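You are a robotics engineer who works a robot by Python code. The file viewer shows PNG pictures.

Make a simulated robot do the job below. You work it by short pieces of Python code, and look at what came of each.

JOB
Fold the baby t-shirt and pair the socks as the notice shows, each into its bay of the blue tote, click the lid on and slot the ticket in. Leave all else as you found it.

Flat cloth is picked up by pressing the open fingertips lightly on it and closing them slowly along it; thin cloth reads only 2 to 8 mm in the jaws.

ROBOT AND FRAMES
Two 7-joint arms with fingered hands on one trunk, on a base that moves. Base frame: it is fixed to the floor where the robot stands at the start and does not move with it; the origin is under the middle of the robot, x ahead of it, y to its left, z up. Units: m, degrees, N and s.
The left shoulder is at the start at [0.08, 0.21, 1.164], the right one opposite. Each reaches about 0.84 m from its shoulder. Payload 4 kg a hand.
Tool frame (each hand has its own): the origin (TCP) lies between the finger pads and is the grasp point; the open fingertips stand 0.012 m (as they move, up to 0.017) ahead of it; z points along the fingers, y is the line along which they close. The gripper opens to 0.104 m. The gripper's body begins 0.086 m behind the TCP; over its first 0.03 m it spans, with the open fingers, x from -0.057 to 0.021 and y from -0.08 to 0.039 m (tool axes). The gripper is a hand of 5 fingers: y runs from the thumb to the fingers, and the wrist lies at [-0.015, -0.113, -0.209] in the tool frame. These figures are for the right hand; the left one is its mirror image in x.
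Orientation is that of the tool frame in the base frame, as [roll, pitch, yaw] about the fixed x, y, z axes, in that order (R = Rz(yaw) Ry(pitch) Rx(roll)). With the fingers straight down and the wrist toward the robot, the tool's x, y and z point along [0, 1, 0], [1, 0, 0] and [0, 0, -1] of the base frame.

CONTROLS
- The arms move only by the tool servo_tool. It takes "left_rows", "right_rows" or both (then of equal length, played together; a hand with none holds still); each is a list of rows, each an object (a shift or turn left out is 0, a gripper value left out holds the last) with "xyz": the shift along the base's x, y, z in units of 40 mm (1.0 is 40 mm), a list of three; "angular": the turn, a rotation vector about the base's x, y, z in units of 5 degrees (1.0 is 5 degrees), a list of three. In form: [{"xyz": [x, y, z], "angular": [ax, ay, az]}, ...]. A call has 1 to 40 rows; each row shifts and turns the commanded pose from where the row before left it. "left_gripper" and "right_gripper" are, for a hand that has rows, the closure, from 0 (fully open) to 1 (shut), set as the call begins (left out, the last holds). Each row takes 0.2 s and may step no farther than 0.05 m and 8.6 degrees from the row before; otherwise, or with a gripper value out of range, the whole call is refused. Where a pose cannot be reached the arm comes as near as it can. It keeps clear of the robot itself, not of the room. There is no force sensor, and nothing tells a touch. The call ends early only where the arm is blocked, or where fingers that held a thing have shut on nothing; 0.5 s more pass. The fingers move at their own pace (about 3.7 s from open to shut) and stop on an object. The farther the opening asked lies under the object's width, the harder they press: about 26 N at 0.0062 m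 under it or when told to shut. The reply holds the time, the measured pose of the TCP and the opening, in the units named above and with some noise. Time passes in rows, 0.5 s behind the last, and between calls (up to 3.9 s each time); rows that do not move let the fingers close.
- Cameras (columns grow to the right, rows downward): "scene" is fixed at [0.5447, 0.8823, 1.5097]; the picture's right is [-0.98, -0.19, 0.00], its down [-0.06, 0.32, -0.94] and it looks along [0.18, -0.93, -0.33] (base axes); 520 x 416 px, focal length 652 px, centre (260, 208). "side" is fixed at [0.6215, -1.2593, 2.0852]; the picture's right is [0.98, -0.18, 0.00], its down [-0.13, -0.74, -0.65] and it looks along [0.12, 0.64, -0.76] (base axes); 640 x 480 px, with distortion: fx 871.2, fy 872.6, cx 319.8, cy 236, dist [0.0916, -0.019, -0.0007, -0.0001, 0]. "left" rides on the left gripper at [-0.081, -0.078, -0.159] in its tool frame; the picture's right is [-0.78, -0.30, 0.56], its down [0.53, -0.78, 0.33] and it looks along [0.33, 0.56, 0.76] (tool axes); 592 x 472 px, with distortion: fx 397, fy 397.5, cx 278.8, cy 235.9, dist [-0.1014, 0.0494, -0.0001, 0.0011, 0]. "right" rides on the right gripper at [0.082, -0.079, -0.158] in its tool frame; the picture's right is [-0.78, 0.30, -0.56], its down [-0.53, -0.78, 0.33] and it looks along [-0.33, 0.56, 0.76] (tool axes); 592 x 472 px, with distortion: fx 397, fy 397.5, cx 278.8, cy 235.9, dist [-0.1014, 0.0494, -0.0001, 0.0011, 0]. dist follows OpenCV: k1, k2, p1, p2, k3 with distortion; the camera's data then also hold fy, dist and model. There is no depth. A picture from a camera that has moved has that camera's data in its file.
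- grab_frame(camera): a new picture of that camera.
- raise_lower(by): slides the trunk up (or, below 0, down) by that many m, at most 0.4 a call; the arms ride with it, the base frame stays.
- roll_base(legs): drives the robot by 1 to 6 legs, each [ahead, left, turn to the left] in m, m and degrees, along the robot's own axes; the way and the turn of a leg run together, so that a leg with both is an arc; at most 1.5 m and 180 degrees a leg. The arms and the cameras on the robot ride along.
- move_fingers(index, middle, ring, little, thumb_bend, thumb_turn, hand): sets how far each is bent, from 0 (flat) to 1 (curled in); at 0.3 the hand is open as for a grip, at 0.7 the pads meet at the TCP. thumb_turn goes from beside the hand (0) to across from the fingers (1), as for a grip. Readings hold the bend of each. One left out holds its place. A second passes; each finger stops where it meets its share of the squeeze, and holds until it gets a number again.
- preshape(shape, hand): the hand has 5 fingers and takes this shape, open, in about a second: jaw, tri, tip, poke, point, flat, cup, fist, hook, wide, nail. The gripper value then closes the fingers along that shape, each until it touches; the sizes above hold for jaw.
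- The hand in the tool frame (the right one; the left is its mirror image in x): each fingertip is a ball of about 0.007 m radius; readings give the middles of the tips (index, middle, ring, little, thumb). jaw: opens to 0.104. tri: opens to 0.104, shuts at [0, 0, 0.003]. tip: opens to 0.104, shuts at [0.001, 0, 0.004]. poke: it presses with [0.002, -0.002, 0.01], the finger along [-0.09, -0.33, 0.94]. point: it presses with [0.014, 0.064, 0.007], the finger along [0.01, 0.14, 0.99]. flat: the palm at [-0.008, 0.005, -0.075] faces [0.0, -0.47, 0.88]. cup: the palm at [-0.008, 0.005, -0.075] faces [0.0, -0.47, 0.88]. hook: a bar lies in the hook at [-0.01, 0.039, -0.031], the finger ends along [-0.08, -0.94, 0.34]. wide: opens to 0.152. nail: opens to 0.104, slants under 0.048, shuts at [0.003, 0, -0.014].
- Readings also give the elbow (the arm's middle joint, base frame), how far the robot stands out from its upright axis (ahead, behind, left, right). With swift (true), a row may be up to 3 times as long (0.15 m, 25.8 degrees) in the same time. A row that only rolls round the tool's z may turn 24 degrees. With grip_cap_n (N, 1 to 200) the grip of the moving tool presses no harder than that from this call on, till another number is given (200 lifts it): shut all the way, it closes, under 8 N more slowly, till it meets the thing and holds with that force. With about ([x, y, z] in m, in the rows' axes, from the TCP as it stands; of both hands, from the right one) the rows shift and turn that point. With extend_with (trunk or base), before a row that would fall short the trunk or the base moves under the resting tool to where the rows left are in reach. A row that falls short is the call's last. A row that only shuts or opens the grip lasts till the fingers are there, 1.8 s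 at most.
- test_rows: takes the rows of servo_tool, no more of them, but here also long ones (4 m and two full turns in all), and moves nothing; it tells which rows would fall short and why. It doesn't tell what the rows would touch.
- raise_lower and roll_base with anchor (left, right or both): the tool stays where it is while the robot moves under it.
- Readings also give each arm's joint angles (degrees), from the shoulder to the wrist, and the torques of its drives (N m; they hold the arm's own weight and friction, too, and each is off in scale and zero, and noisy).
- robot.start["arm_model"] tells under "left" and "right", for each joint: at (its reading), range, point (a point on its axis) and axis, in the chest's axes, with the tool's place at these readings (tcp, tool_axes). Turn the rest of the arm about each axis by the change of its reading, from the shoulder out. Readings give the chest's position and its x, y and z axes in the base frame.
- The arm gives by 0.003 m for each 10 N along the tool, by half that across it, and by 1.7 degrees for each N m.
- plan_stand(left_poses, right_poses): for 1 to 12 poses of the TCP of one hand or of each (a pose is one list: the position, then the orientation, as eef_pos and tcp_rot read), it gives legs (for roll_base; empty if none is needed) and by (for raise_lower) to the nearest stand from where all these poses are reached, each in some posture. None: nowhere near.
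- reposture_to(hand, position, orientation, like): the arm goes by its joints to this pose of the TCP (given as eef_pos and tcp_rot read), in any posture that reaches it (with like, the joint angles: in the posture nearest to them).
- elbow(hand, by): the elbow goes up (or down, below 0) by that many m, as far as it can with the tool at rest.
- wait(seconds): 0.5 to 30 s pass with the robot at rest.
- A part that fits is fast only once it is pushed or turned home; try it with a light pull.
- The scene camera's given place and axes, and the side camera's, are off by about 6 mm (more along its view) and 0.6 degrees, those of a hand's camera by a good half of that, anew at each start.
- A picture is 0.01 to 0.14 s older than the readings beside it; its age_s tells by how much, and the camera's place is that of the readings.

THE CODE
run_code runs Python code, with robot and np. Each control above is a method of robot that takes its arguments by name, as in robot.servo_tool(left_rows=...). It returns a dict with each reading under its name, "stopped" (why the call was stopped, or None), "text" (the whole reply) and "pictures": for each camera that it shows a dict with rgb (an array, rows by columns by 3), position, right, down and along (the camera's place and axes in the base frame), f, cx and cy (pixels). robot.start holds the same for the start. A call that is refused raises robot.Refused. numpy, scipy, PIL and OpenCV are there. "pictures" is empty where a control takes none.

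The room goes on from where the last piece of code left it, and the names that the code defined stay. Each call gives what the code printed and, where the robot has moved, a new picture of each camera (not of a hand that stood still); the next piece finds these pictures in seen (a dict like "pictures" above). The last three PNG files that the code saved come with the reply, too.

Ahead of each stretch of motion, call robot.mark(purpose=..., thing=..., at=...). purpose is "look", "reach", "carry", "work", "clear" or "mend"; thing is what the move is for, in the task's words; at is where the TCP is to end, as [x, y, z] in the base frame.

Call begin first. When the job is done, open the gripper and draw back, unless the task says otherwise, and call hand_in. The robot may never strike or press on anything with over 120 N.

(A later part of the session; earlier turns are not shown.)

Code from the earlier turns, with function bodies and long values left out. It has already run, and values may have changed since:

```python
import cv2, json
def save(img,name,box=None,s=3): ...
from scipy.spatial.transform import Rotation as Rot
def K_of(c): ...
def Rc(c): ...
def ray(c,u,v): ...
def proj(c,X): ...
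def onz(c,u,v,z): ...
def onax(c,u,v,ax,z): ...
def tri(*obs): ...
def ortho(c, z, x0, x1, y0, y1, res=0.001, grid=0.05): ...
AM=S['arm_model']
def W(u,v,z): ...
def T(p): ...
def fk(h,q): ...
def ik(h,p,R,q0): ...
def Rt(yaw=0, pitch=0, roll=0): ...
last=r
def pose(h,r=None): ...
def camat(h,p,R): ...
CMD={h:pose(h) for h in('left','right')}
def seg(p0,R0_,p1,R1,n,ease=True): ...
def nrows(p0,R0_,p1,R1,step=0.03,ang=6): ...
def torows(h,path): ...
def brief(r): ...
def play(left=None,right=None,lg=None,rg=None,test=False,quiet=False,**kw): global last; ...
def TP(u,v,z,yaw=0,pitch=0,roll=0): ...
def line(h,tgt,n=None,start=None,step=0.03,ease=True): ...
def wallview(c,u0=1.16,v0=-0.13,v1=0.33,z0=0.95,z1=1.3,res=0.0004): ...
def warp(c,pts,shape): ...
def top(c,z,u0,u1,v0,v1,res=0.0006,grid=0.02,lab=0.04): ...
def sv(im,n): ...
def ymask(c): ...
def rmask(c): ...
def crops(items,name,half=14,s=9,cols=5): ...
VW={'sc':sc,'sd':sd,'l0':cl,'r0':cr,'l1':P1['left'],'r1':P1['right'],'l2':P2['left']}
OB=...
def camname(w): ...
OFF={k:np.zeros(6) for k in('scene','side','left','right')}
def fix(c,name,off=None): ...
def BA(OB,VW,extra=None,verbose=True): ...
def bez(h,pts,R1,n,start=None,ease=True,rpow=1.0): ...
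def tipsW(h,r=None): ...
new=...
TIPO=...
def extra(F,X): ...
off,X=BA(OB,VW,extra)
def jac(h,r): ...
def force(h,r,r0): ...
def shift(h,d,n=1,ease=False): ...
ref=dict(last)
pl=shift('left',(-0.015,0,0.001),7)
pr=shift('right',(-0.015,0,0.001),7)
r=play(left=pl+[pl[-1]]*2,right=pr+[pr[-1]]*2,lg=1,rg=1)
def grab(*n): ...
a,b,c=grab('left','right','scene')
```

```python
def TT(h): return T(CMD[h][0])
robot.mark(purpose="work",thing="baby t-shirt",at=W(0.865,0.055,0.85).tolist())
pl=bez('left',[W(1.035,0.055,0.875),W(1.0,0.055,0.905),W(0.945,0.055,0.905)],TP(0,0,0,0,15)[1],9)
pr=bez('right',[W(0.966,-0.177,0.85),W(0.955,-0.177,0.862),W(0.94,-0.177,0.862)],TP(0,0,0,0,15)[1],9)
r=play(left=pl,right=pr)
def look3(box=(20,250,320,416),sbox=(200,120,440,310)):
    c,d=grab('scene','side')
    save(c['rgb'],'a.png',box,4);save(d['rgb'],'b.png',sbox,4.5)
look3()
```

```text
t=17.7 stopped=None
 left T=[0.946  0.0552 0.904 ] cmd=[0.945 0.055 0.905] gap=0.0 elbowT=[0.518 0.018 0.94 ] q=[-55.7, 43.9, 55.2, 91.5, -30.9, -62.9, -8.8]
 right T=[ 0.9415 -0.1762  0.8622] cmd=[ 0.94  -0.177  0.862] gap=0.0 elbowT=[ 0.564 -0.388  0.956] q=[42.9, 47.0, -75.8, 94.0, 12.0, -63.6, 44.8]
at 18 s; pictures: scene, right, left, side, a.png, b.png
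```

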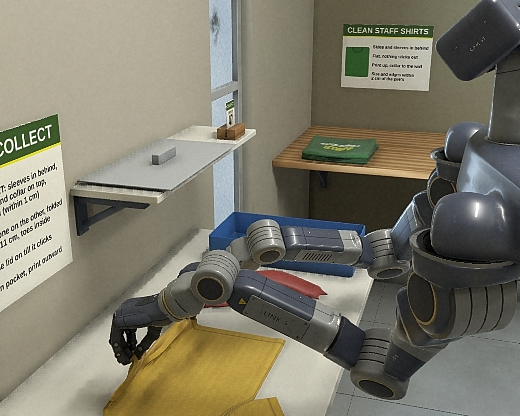

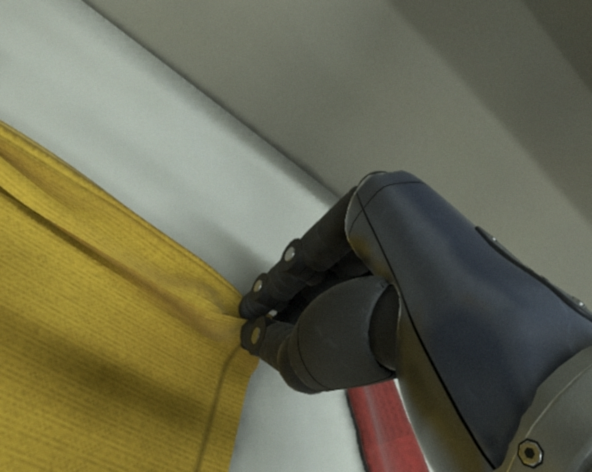

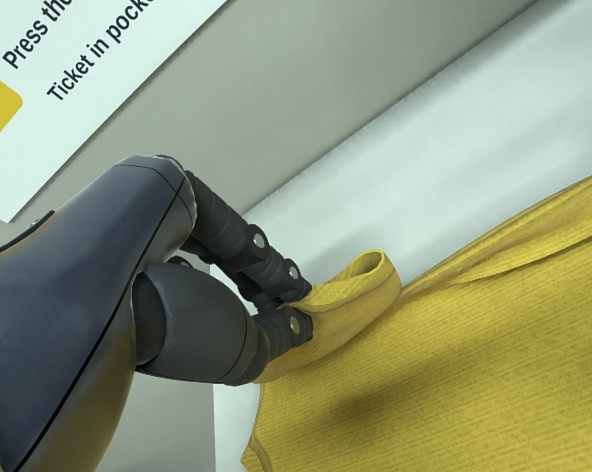

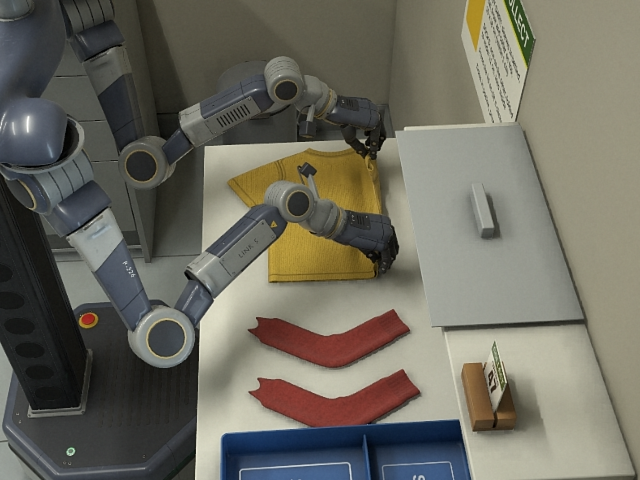

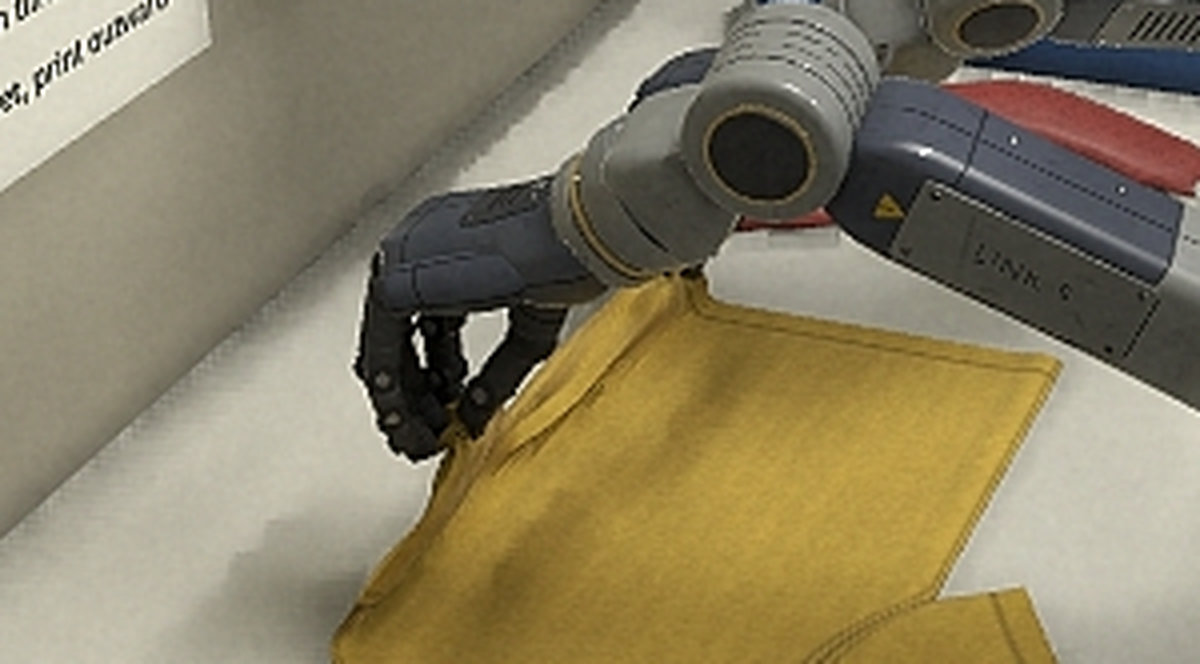

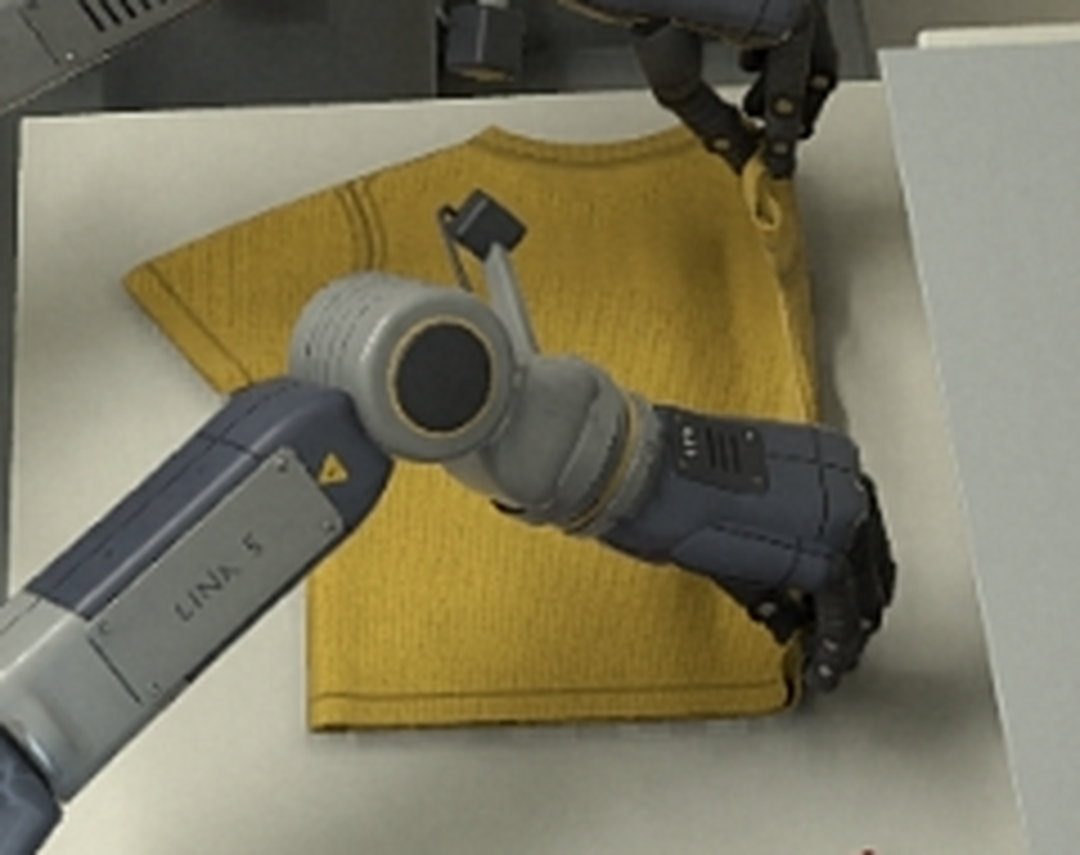

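```python
def G(n): return fix(robot.grab_frame(camera=n)['pictures'][n],n)
def avg(n,k=4):
    cs=[G(n) for _ in range(k)];c=dict(cs[0]);c['rgb']=np.mean([x['rgb'] for x in cs],0).astype('u1');return c
d=avg('side')
sv(top(d,0.824,0.62,1.04,-0.26,0.2,res=0.0004),'a.png')
a=G('right');save(a['rgb'],'b.png',(100,180,400,472),3.5)
```

```text
at 20 s; pictures: a.png, b.png
```

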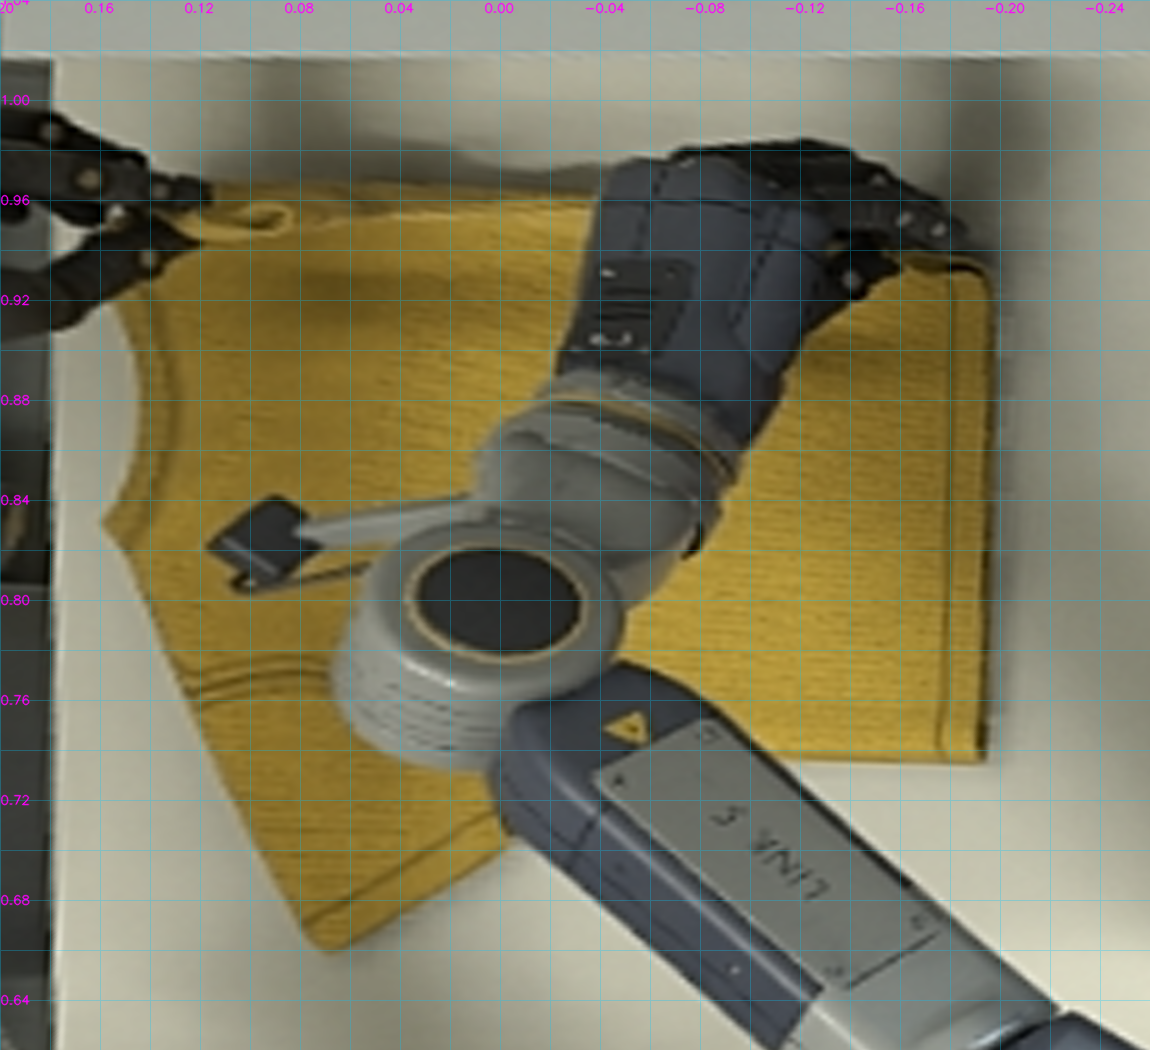

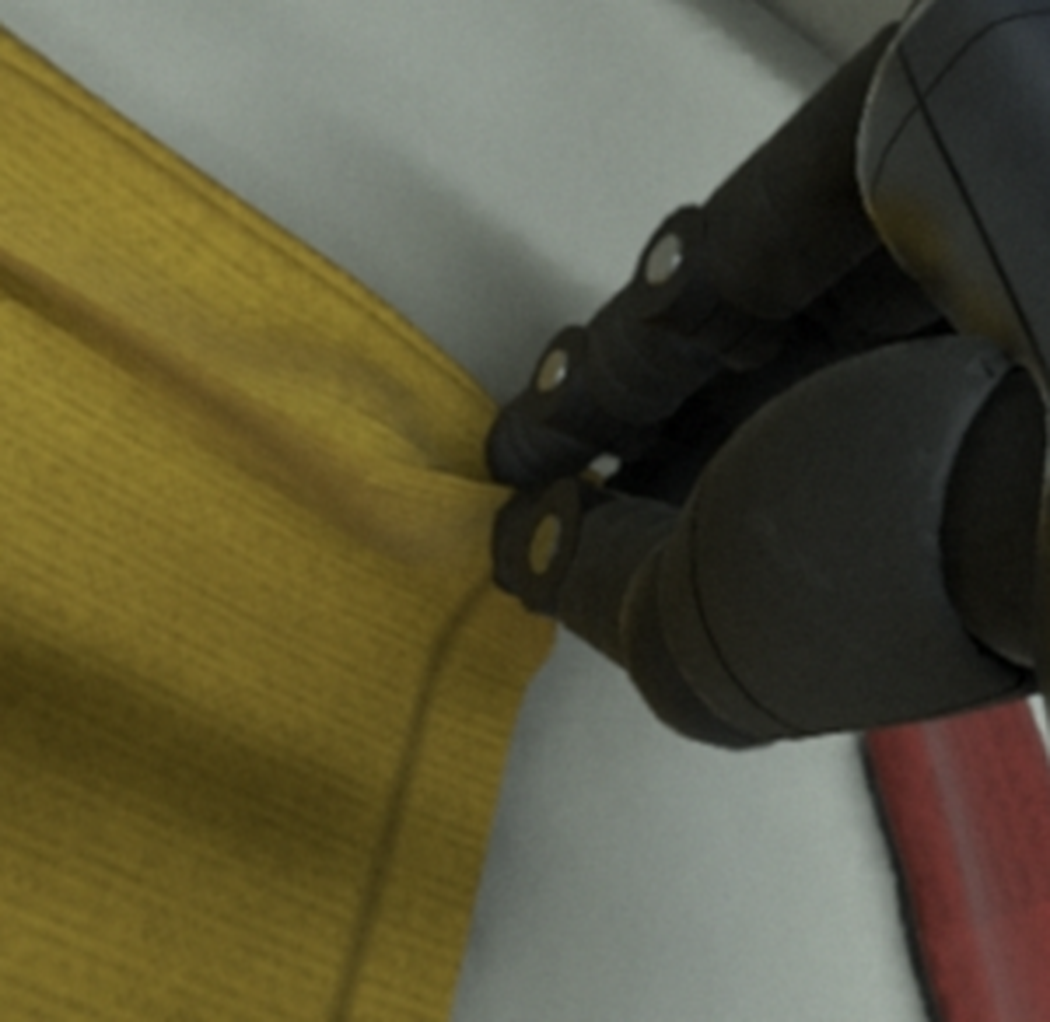

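```python
robot.mark(purpose="work",thing="baby t-shirt",at=W(0.864,0.052,0.848).tolist())
pl=bez('left',[W(0.90,0.054,0.90),W(0.872,0.052,0.875),W(0.864,0.052,0.848)],TP(0,0,0,0,25)[1],9)
pr=bez('right',[W(0.925,-0.177,0.858),W(0.916,-0.177,0.846)],TP(0,0,0,0,20)[1],9)
r=play(left=pl,right=pr)
look3()
d=avg('side');sv(top(d,0.826,0.62,1.04,-0.26,0.2,res=0.0004),'c.png')
```

```text
t=22.2 stopped=None
 left T=[0.8646 0.0522 0.8477] cmd=[0.864 0.052 0.848] gap=0.0 elbowT=[0.405 0.137 0.87 ] q=[-85.3, 12.1, 66.2, 105.4, -29.6, -50.3, 18.8]
 right T=[ 0.917  -0.176   0.8464] cmd=[ 0.916 -0.177  0.846] gap=0.0 elbowT=[ 0.518 -0.382  0.927] q=[51.1, 38.0, -82.4, 99.5, 0.3, -58.3, 46.1]
at 23 s; pictures: scene, right, left, side, a.png, b.png, c.png
```

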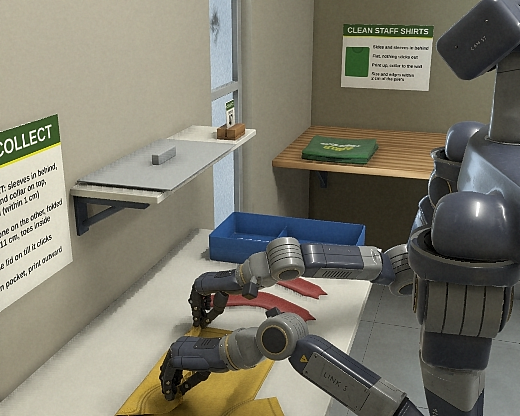

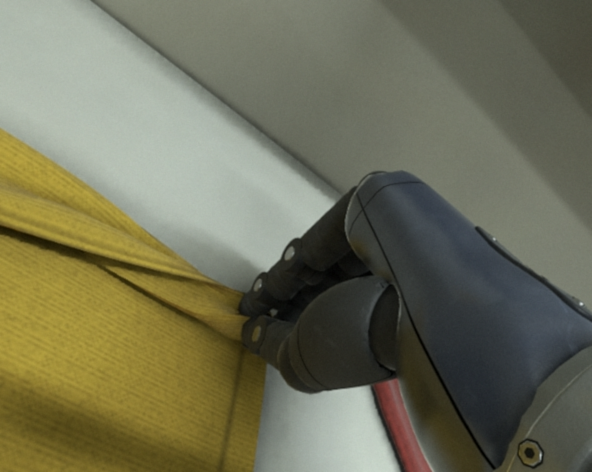

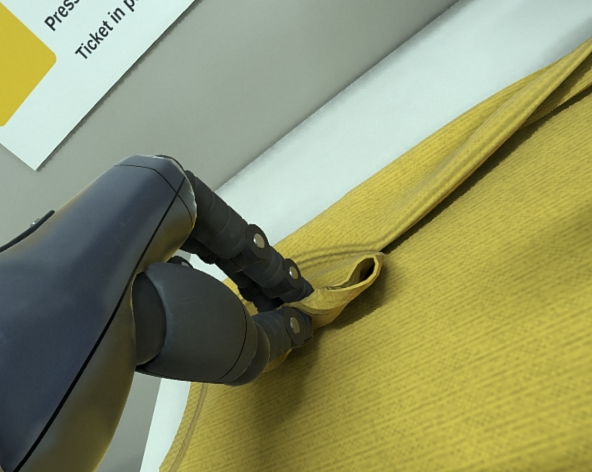

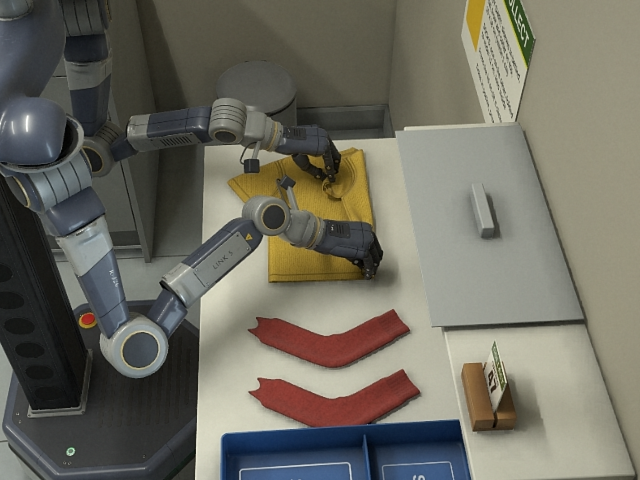

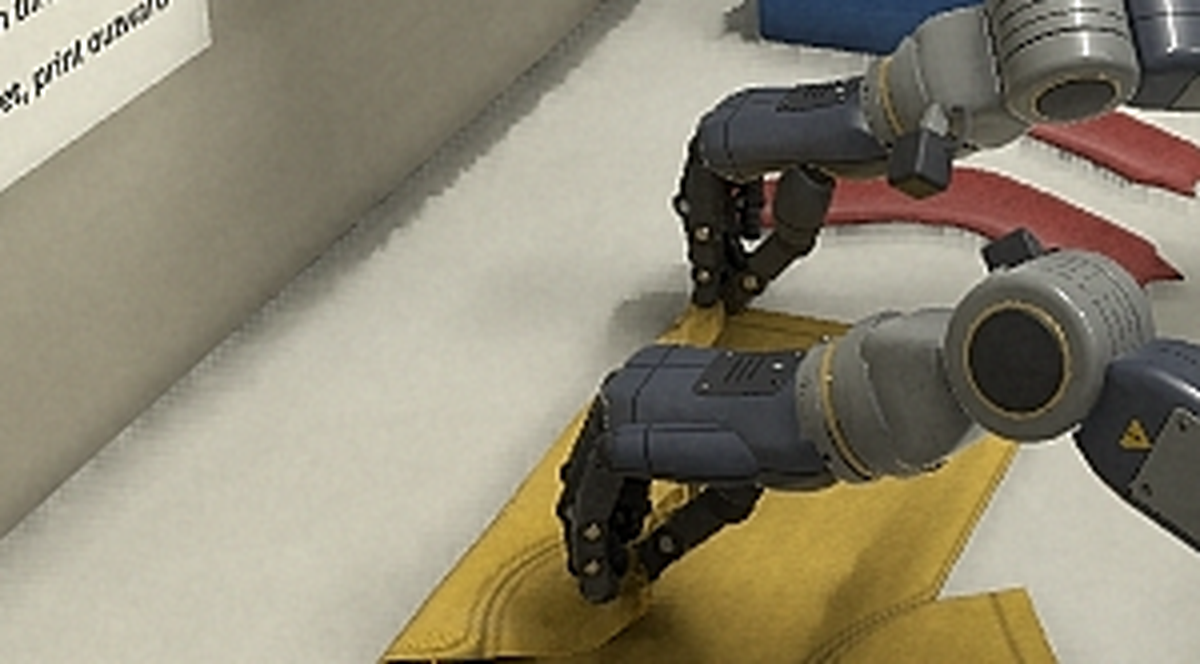

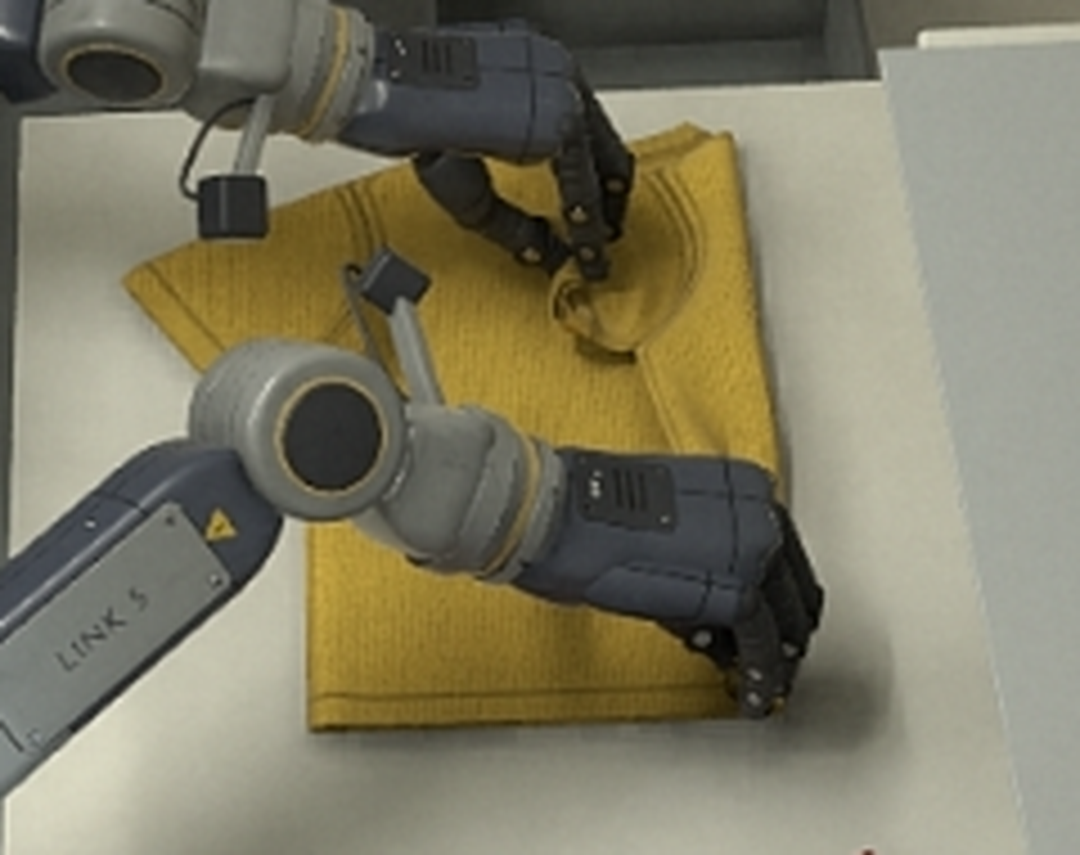

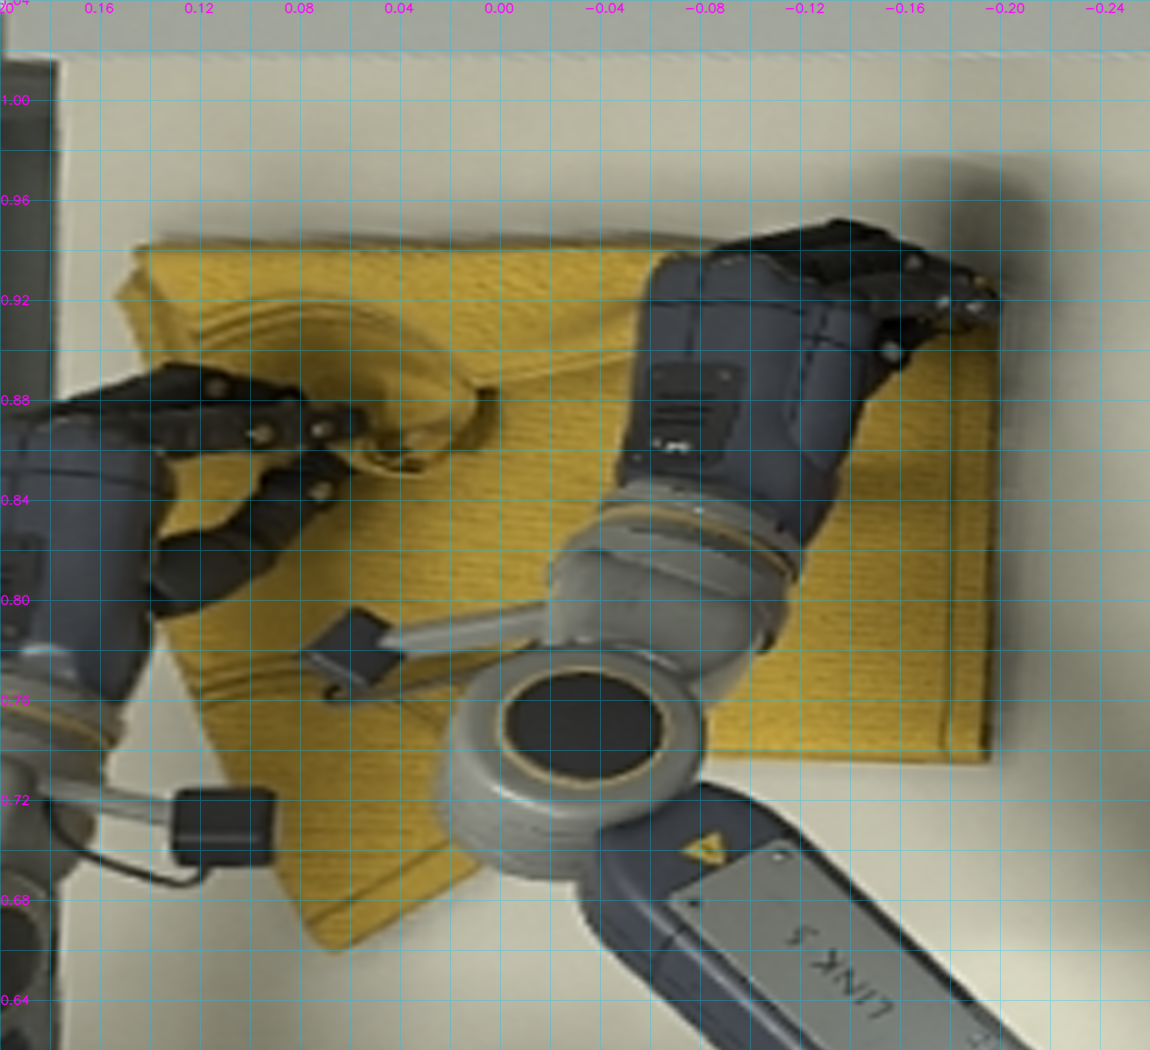

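```python
robot.mark(purpose="work",thing="baby t-shirt",at=W(0.881,0.052,0.846).tolist())
pl=bez('left',[W(0.868,0.052,0.868),W(0.884,0.052,0.872),W(0.882,0.052,0.846)],CMD['left'][1],7)
pr=bez('right',[W(0.925,-0.177,0.852),W(0.938,-0.177,0.846)],CMD['right'][1],7)
r=play(left=pl,right=pr)
look3()
d=avg('side');sv(top(d,0.826,0.62,1.04,-0.26,0.2,res=0.0004),'c.png')
```

```text
t=24.5 stopped=None
 left T=[0.8827 0.0526 0.8454] cmd=[0.882 0.052 0.846] gap=0.0 elbowT=[0.415 0.113 0.875] q=[-79.6, 16.5, 64.7, 102.0, -28.6, -47.7, 13.7]
 right T=[ 0.9393 -0.1761  0.8461] cmd=[ 0.938 -0.177  0.846] gap=0.0 elbowT=[ 0.539 -0.384  0.937] q=[47.0, 41.3, -79.9, 94.7, 2.4, -56.6, 47.4]
at 26 s; pictures: scene, right, left, side, a.png, b.png, c.png
```

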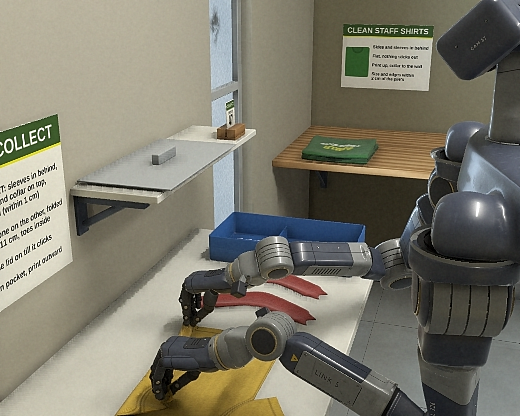

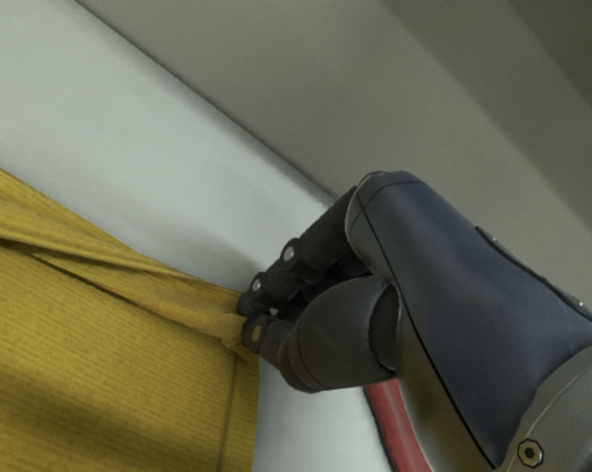

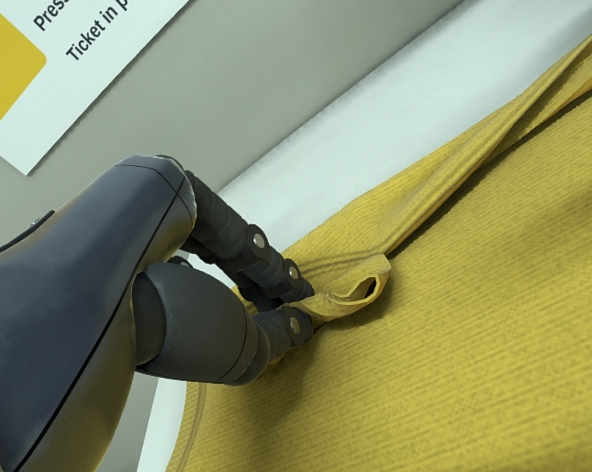

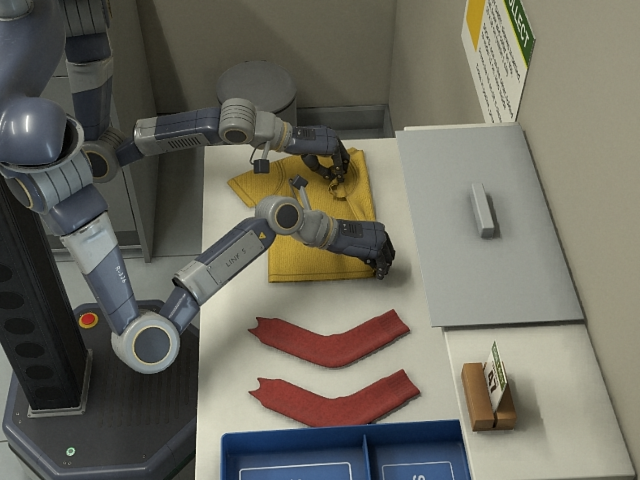

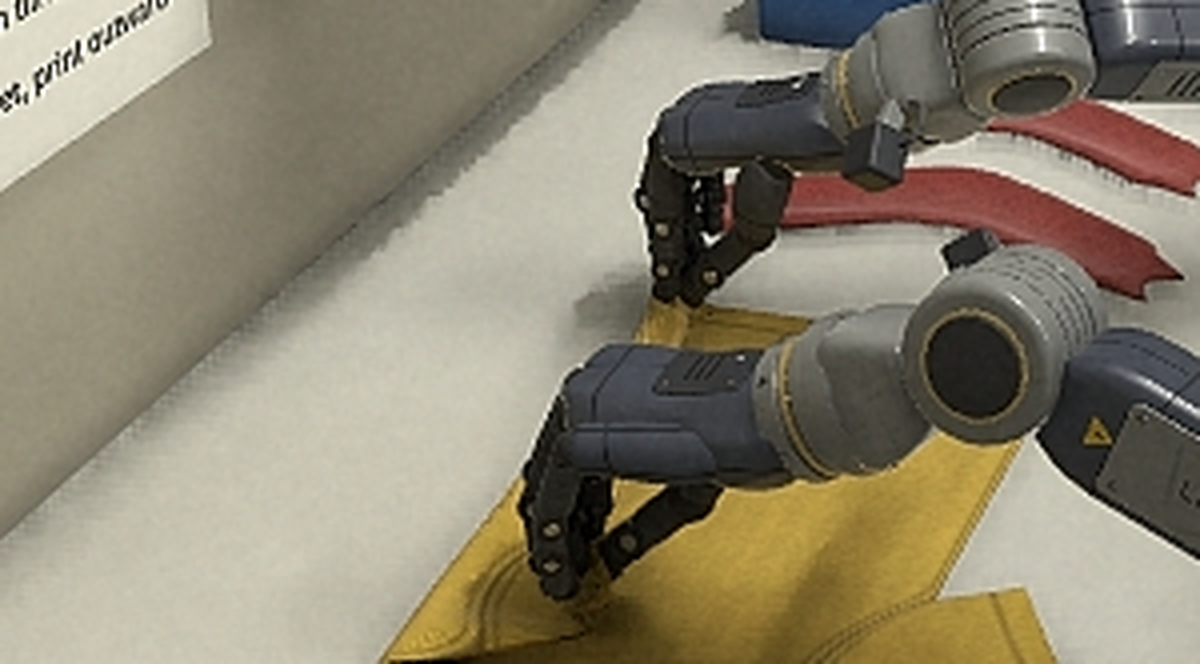

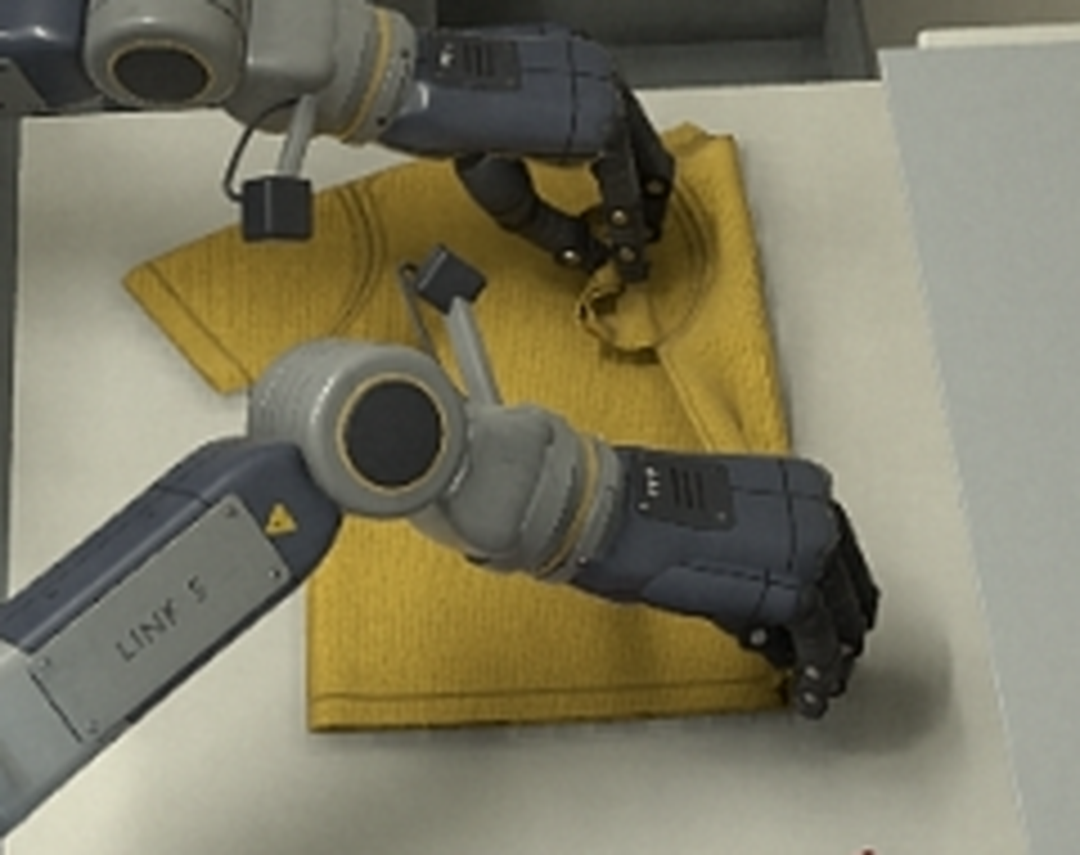

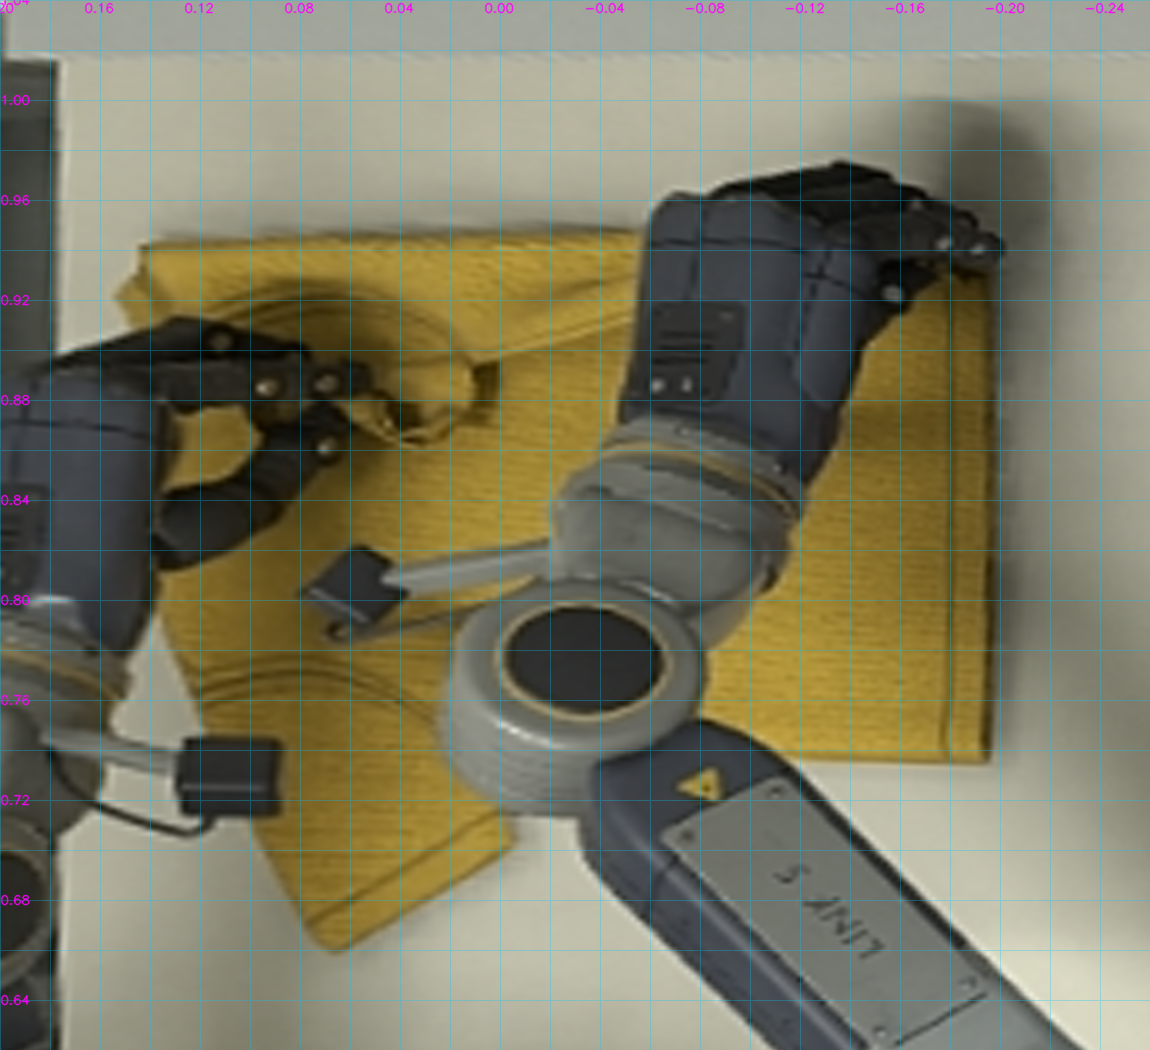

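```python
robot.mark(purpose="work",thing="baby t-shirt",at=W(0.922,-0.177,0.847).tolist())
pr=line('right',TP(0.921,-0.177,0.847,0,8),n=6,ease=False)
r=play(right=pr,rg=0.68)
look3()
```

```text
t=27.7 stopped=None
 left T=[0.8828 0.0529 0.8454] cmd=[0.882 0.052 0.846] gap=0.0 elbowT=[0.415 0.113 0.875] q=[-79.6, 16.5, 64.7, 102.0, -28.6, -47.7, 13.7]
 right T=[ 0.9219 -0.1759  0.8472] cmd=[ 0.921 -0.177  0.847] gap=0.0335 elbowT=[ 0.568 -0.389  0.959] q=[42.3, 47.7, -75.3, 93.4, 17.9, -68.8, 42.5]
at 28 s; pictures: scene, right, side, a.png, b.png
```

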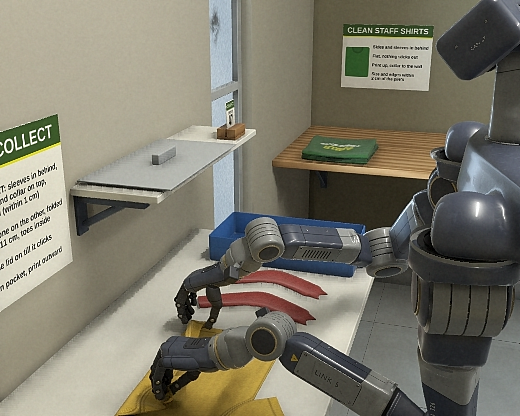

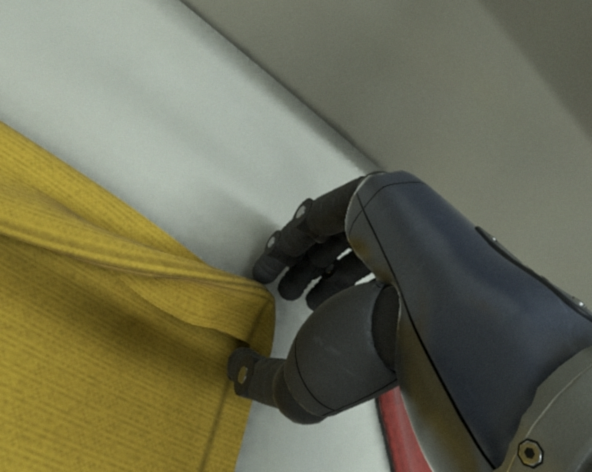

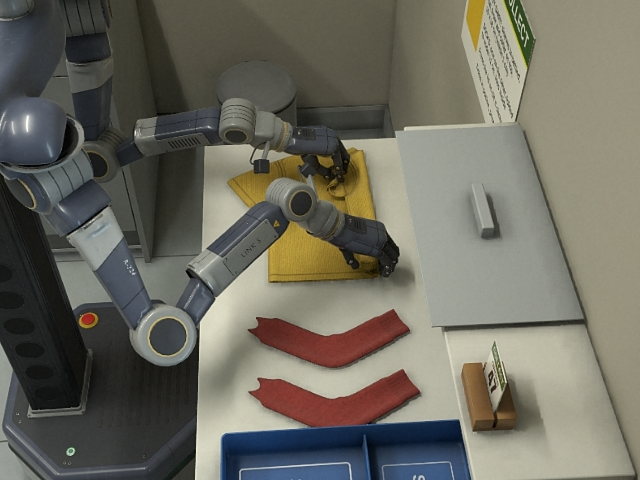

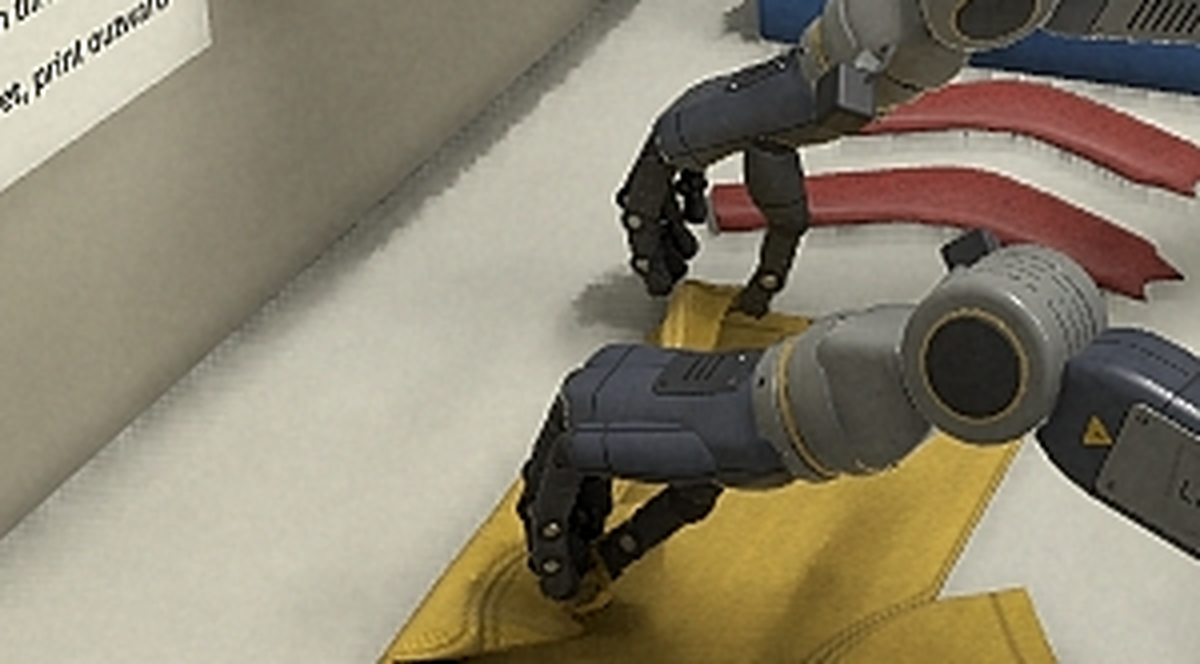

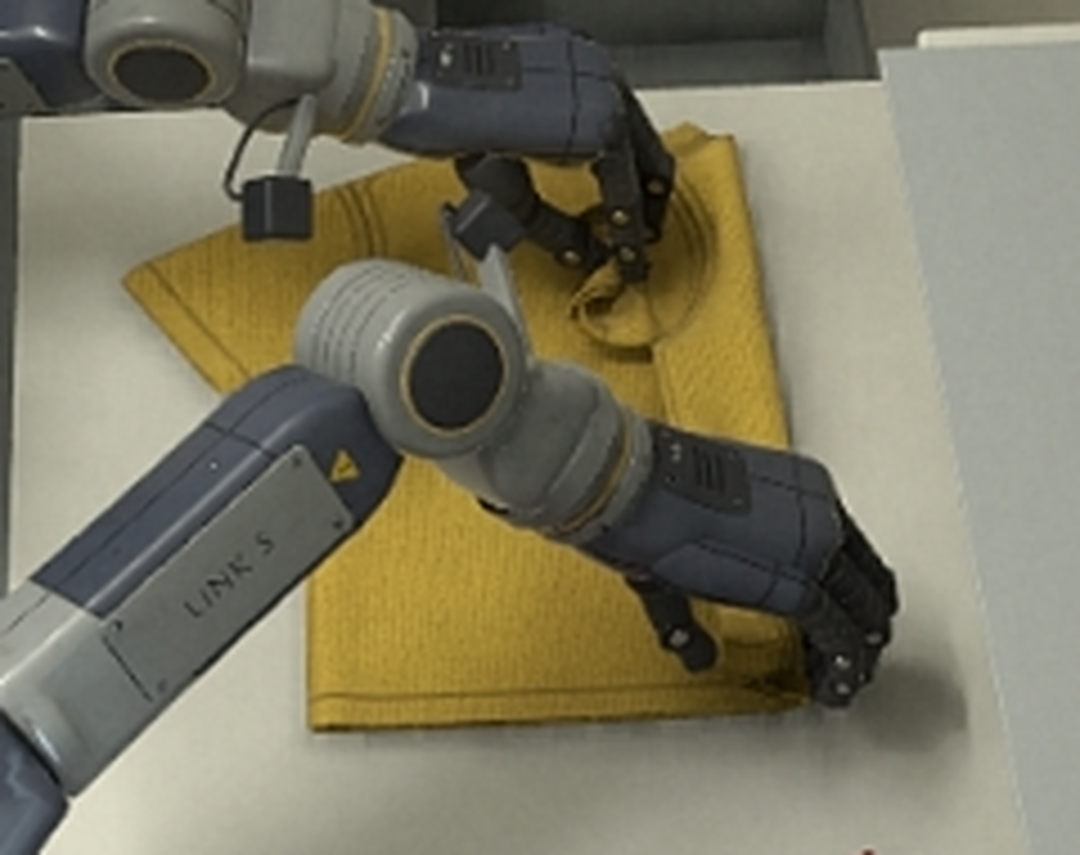

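```python
robot.mark(purpose="work",thing="baby t-shirt",at=W(0.845,-0.177,0.846).tolist())
pr=line('right',TP(0.845,-0.177,0.845,0,0),n=9,ease=False)
r=play(right=pr)
look3()
```

```text
t=30.0 stopped=None
 left T=[0.8827 0.0527 0.8454] cmd=[0.882 0.052 0.846] gap=0.0 elbowT=[0.415 0.113 0.874] q=[-79.5, 16.5, 64.7, 102.0, -28.6, -47.7, 13.6]
 right T=[ 0.8461 -0.177   0.8451] cmd=[ 0.845 -0.177  0.845] gap=0.0335 elbowT=[ 0.542 -0.399  0.95 ] q=[49.2, 45.1, -79.8, 105.4, 21.3, -81.0, 42.9]
at 30 s; pictures: scene, right, side, a.png, b.png
```

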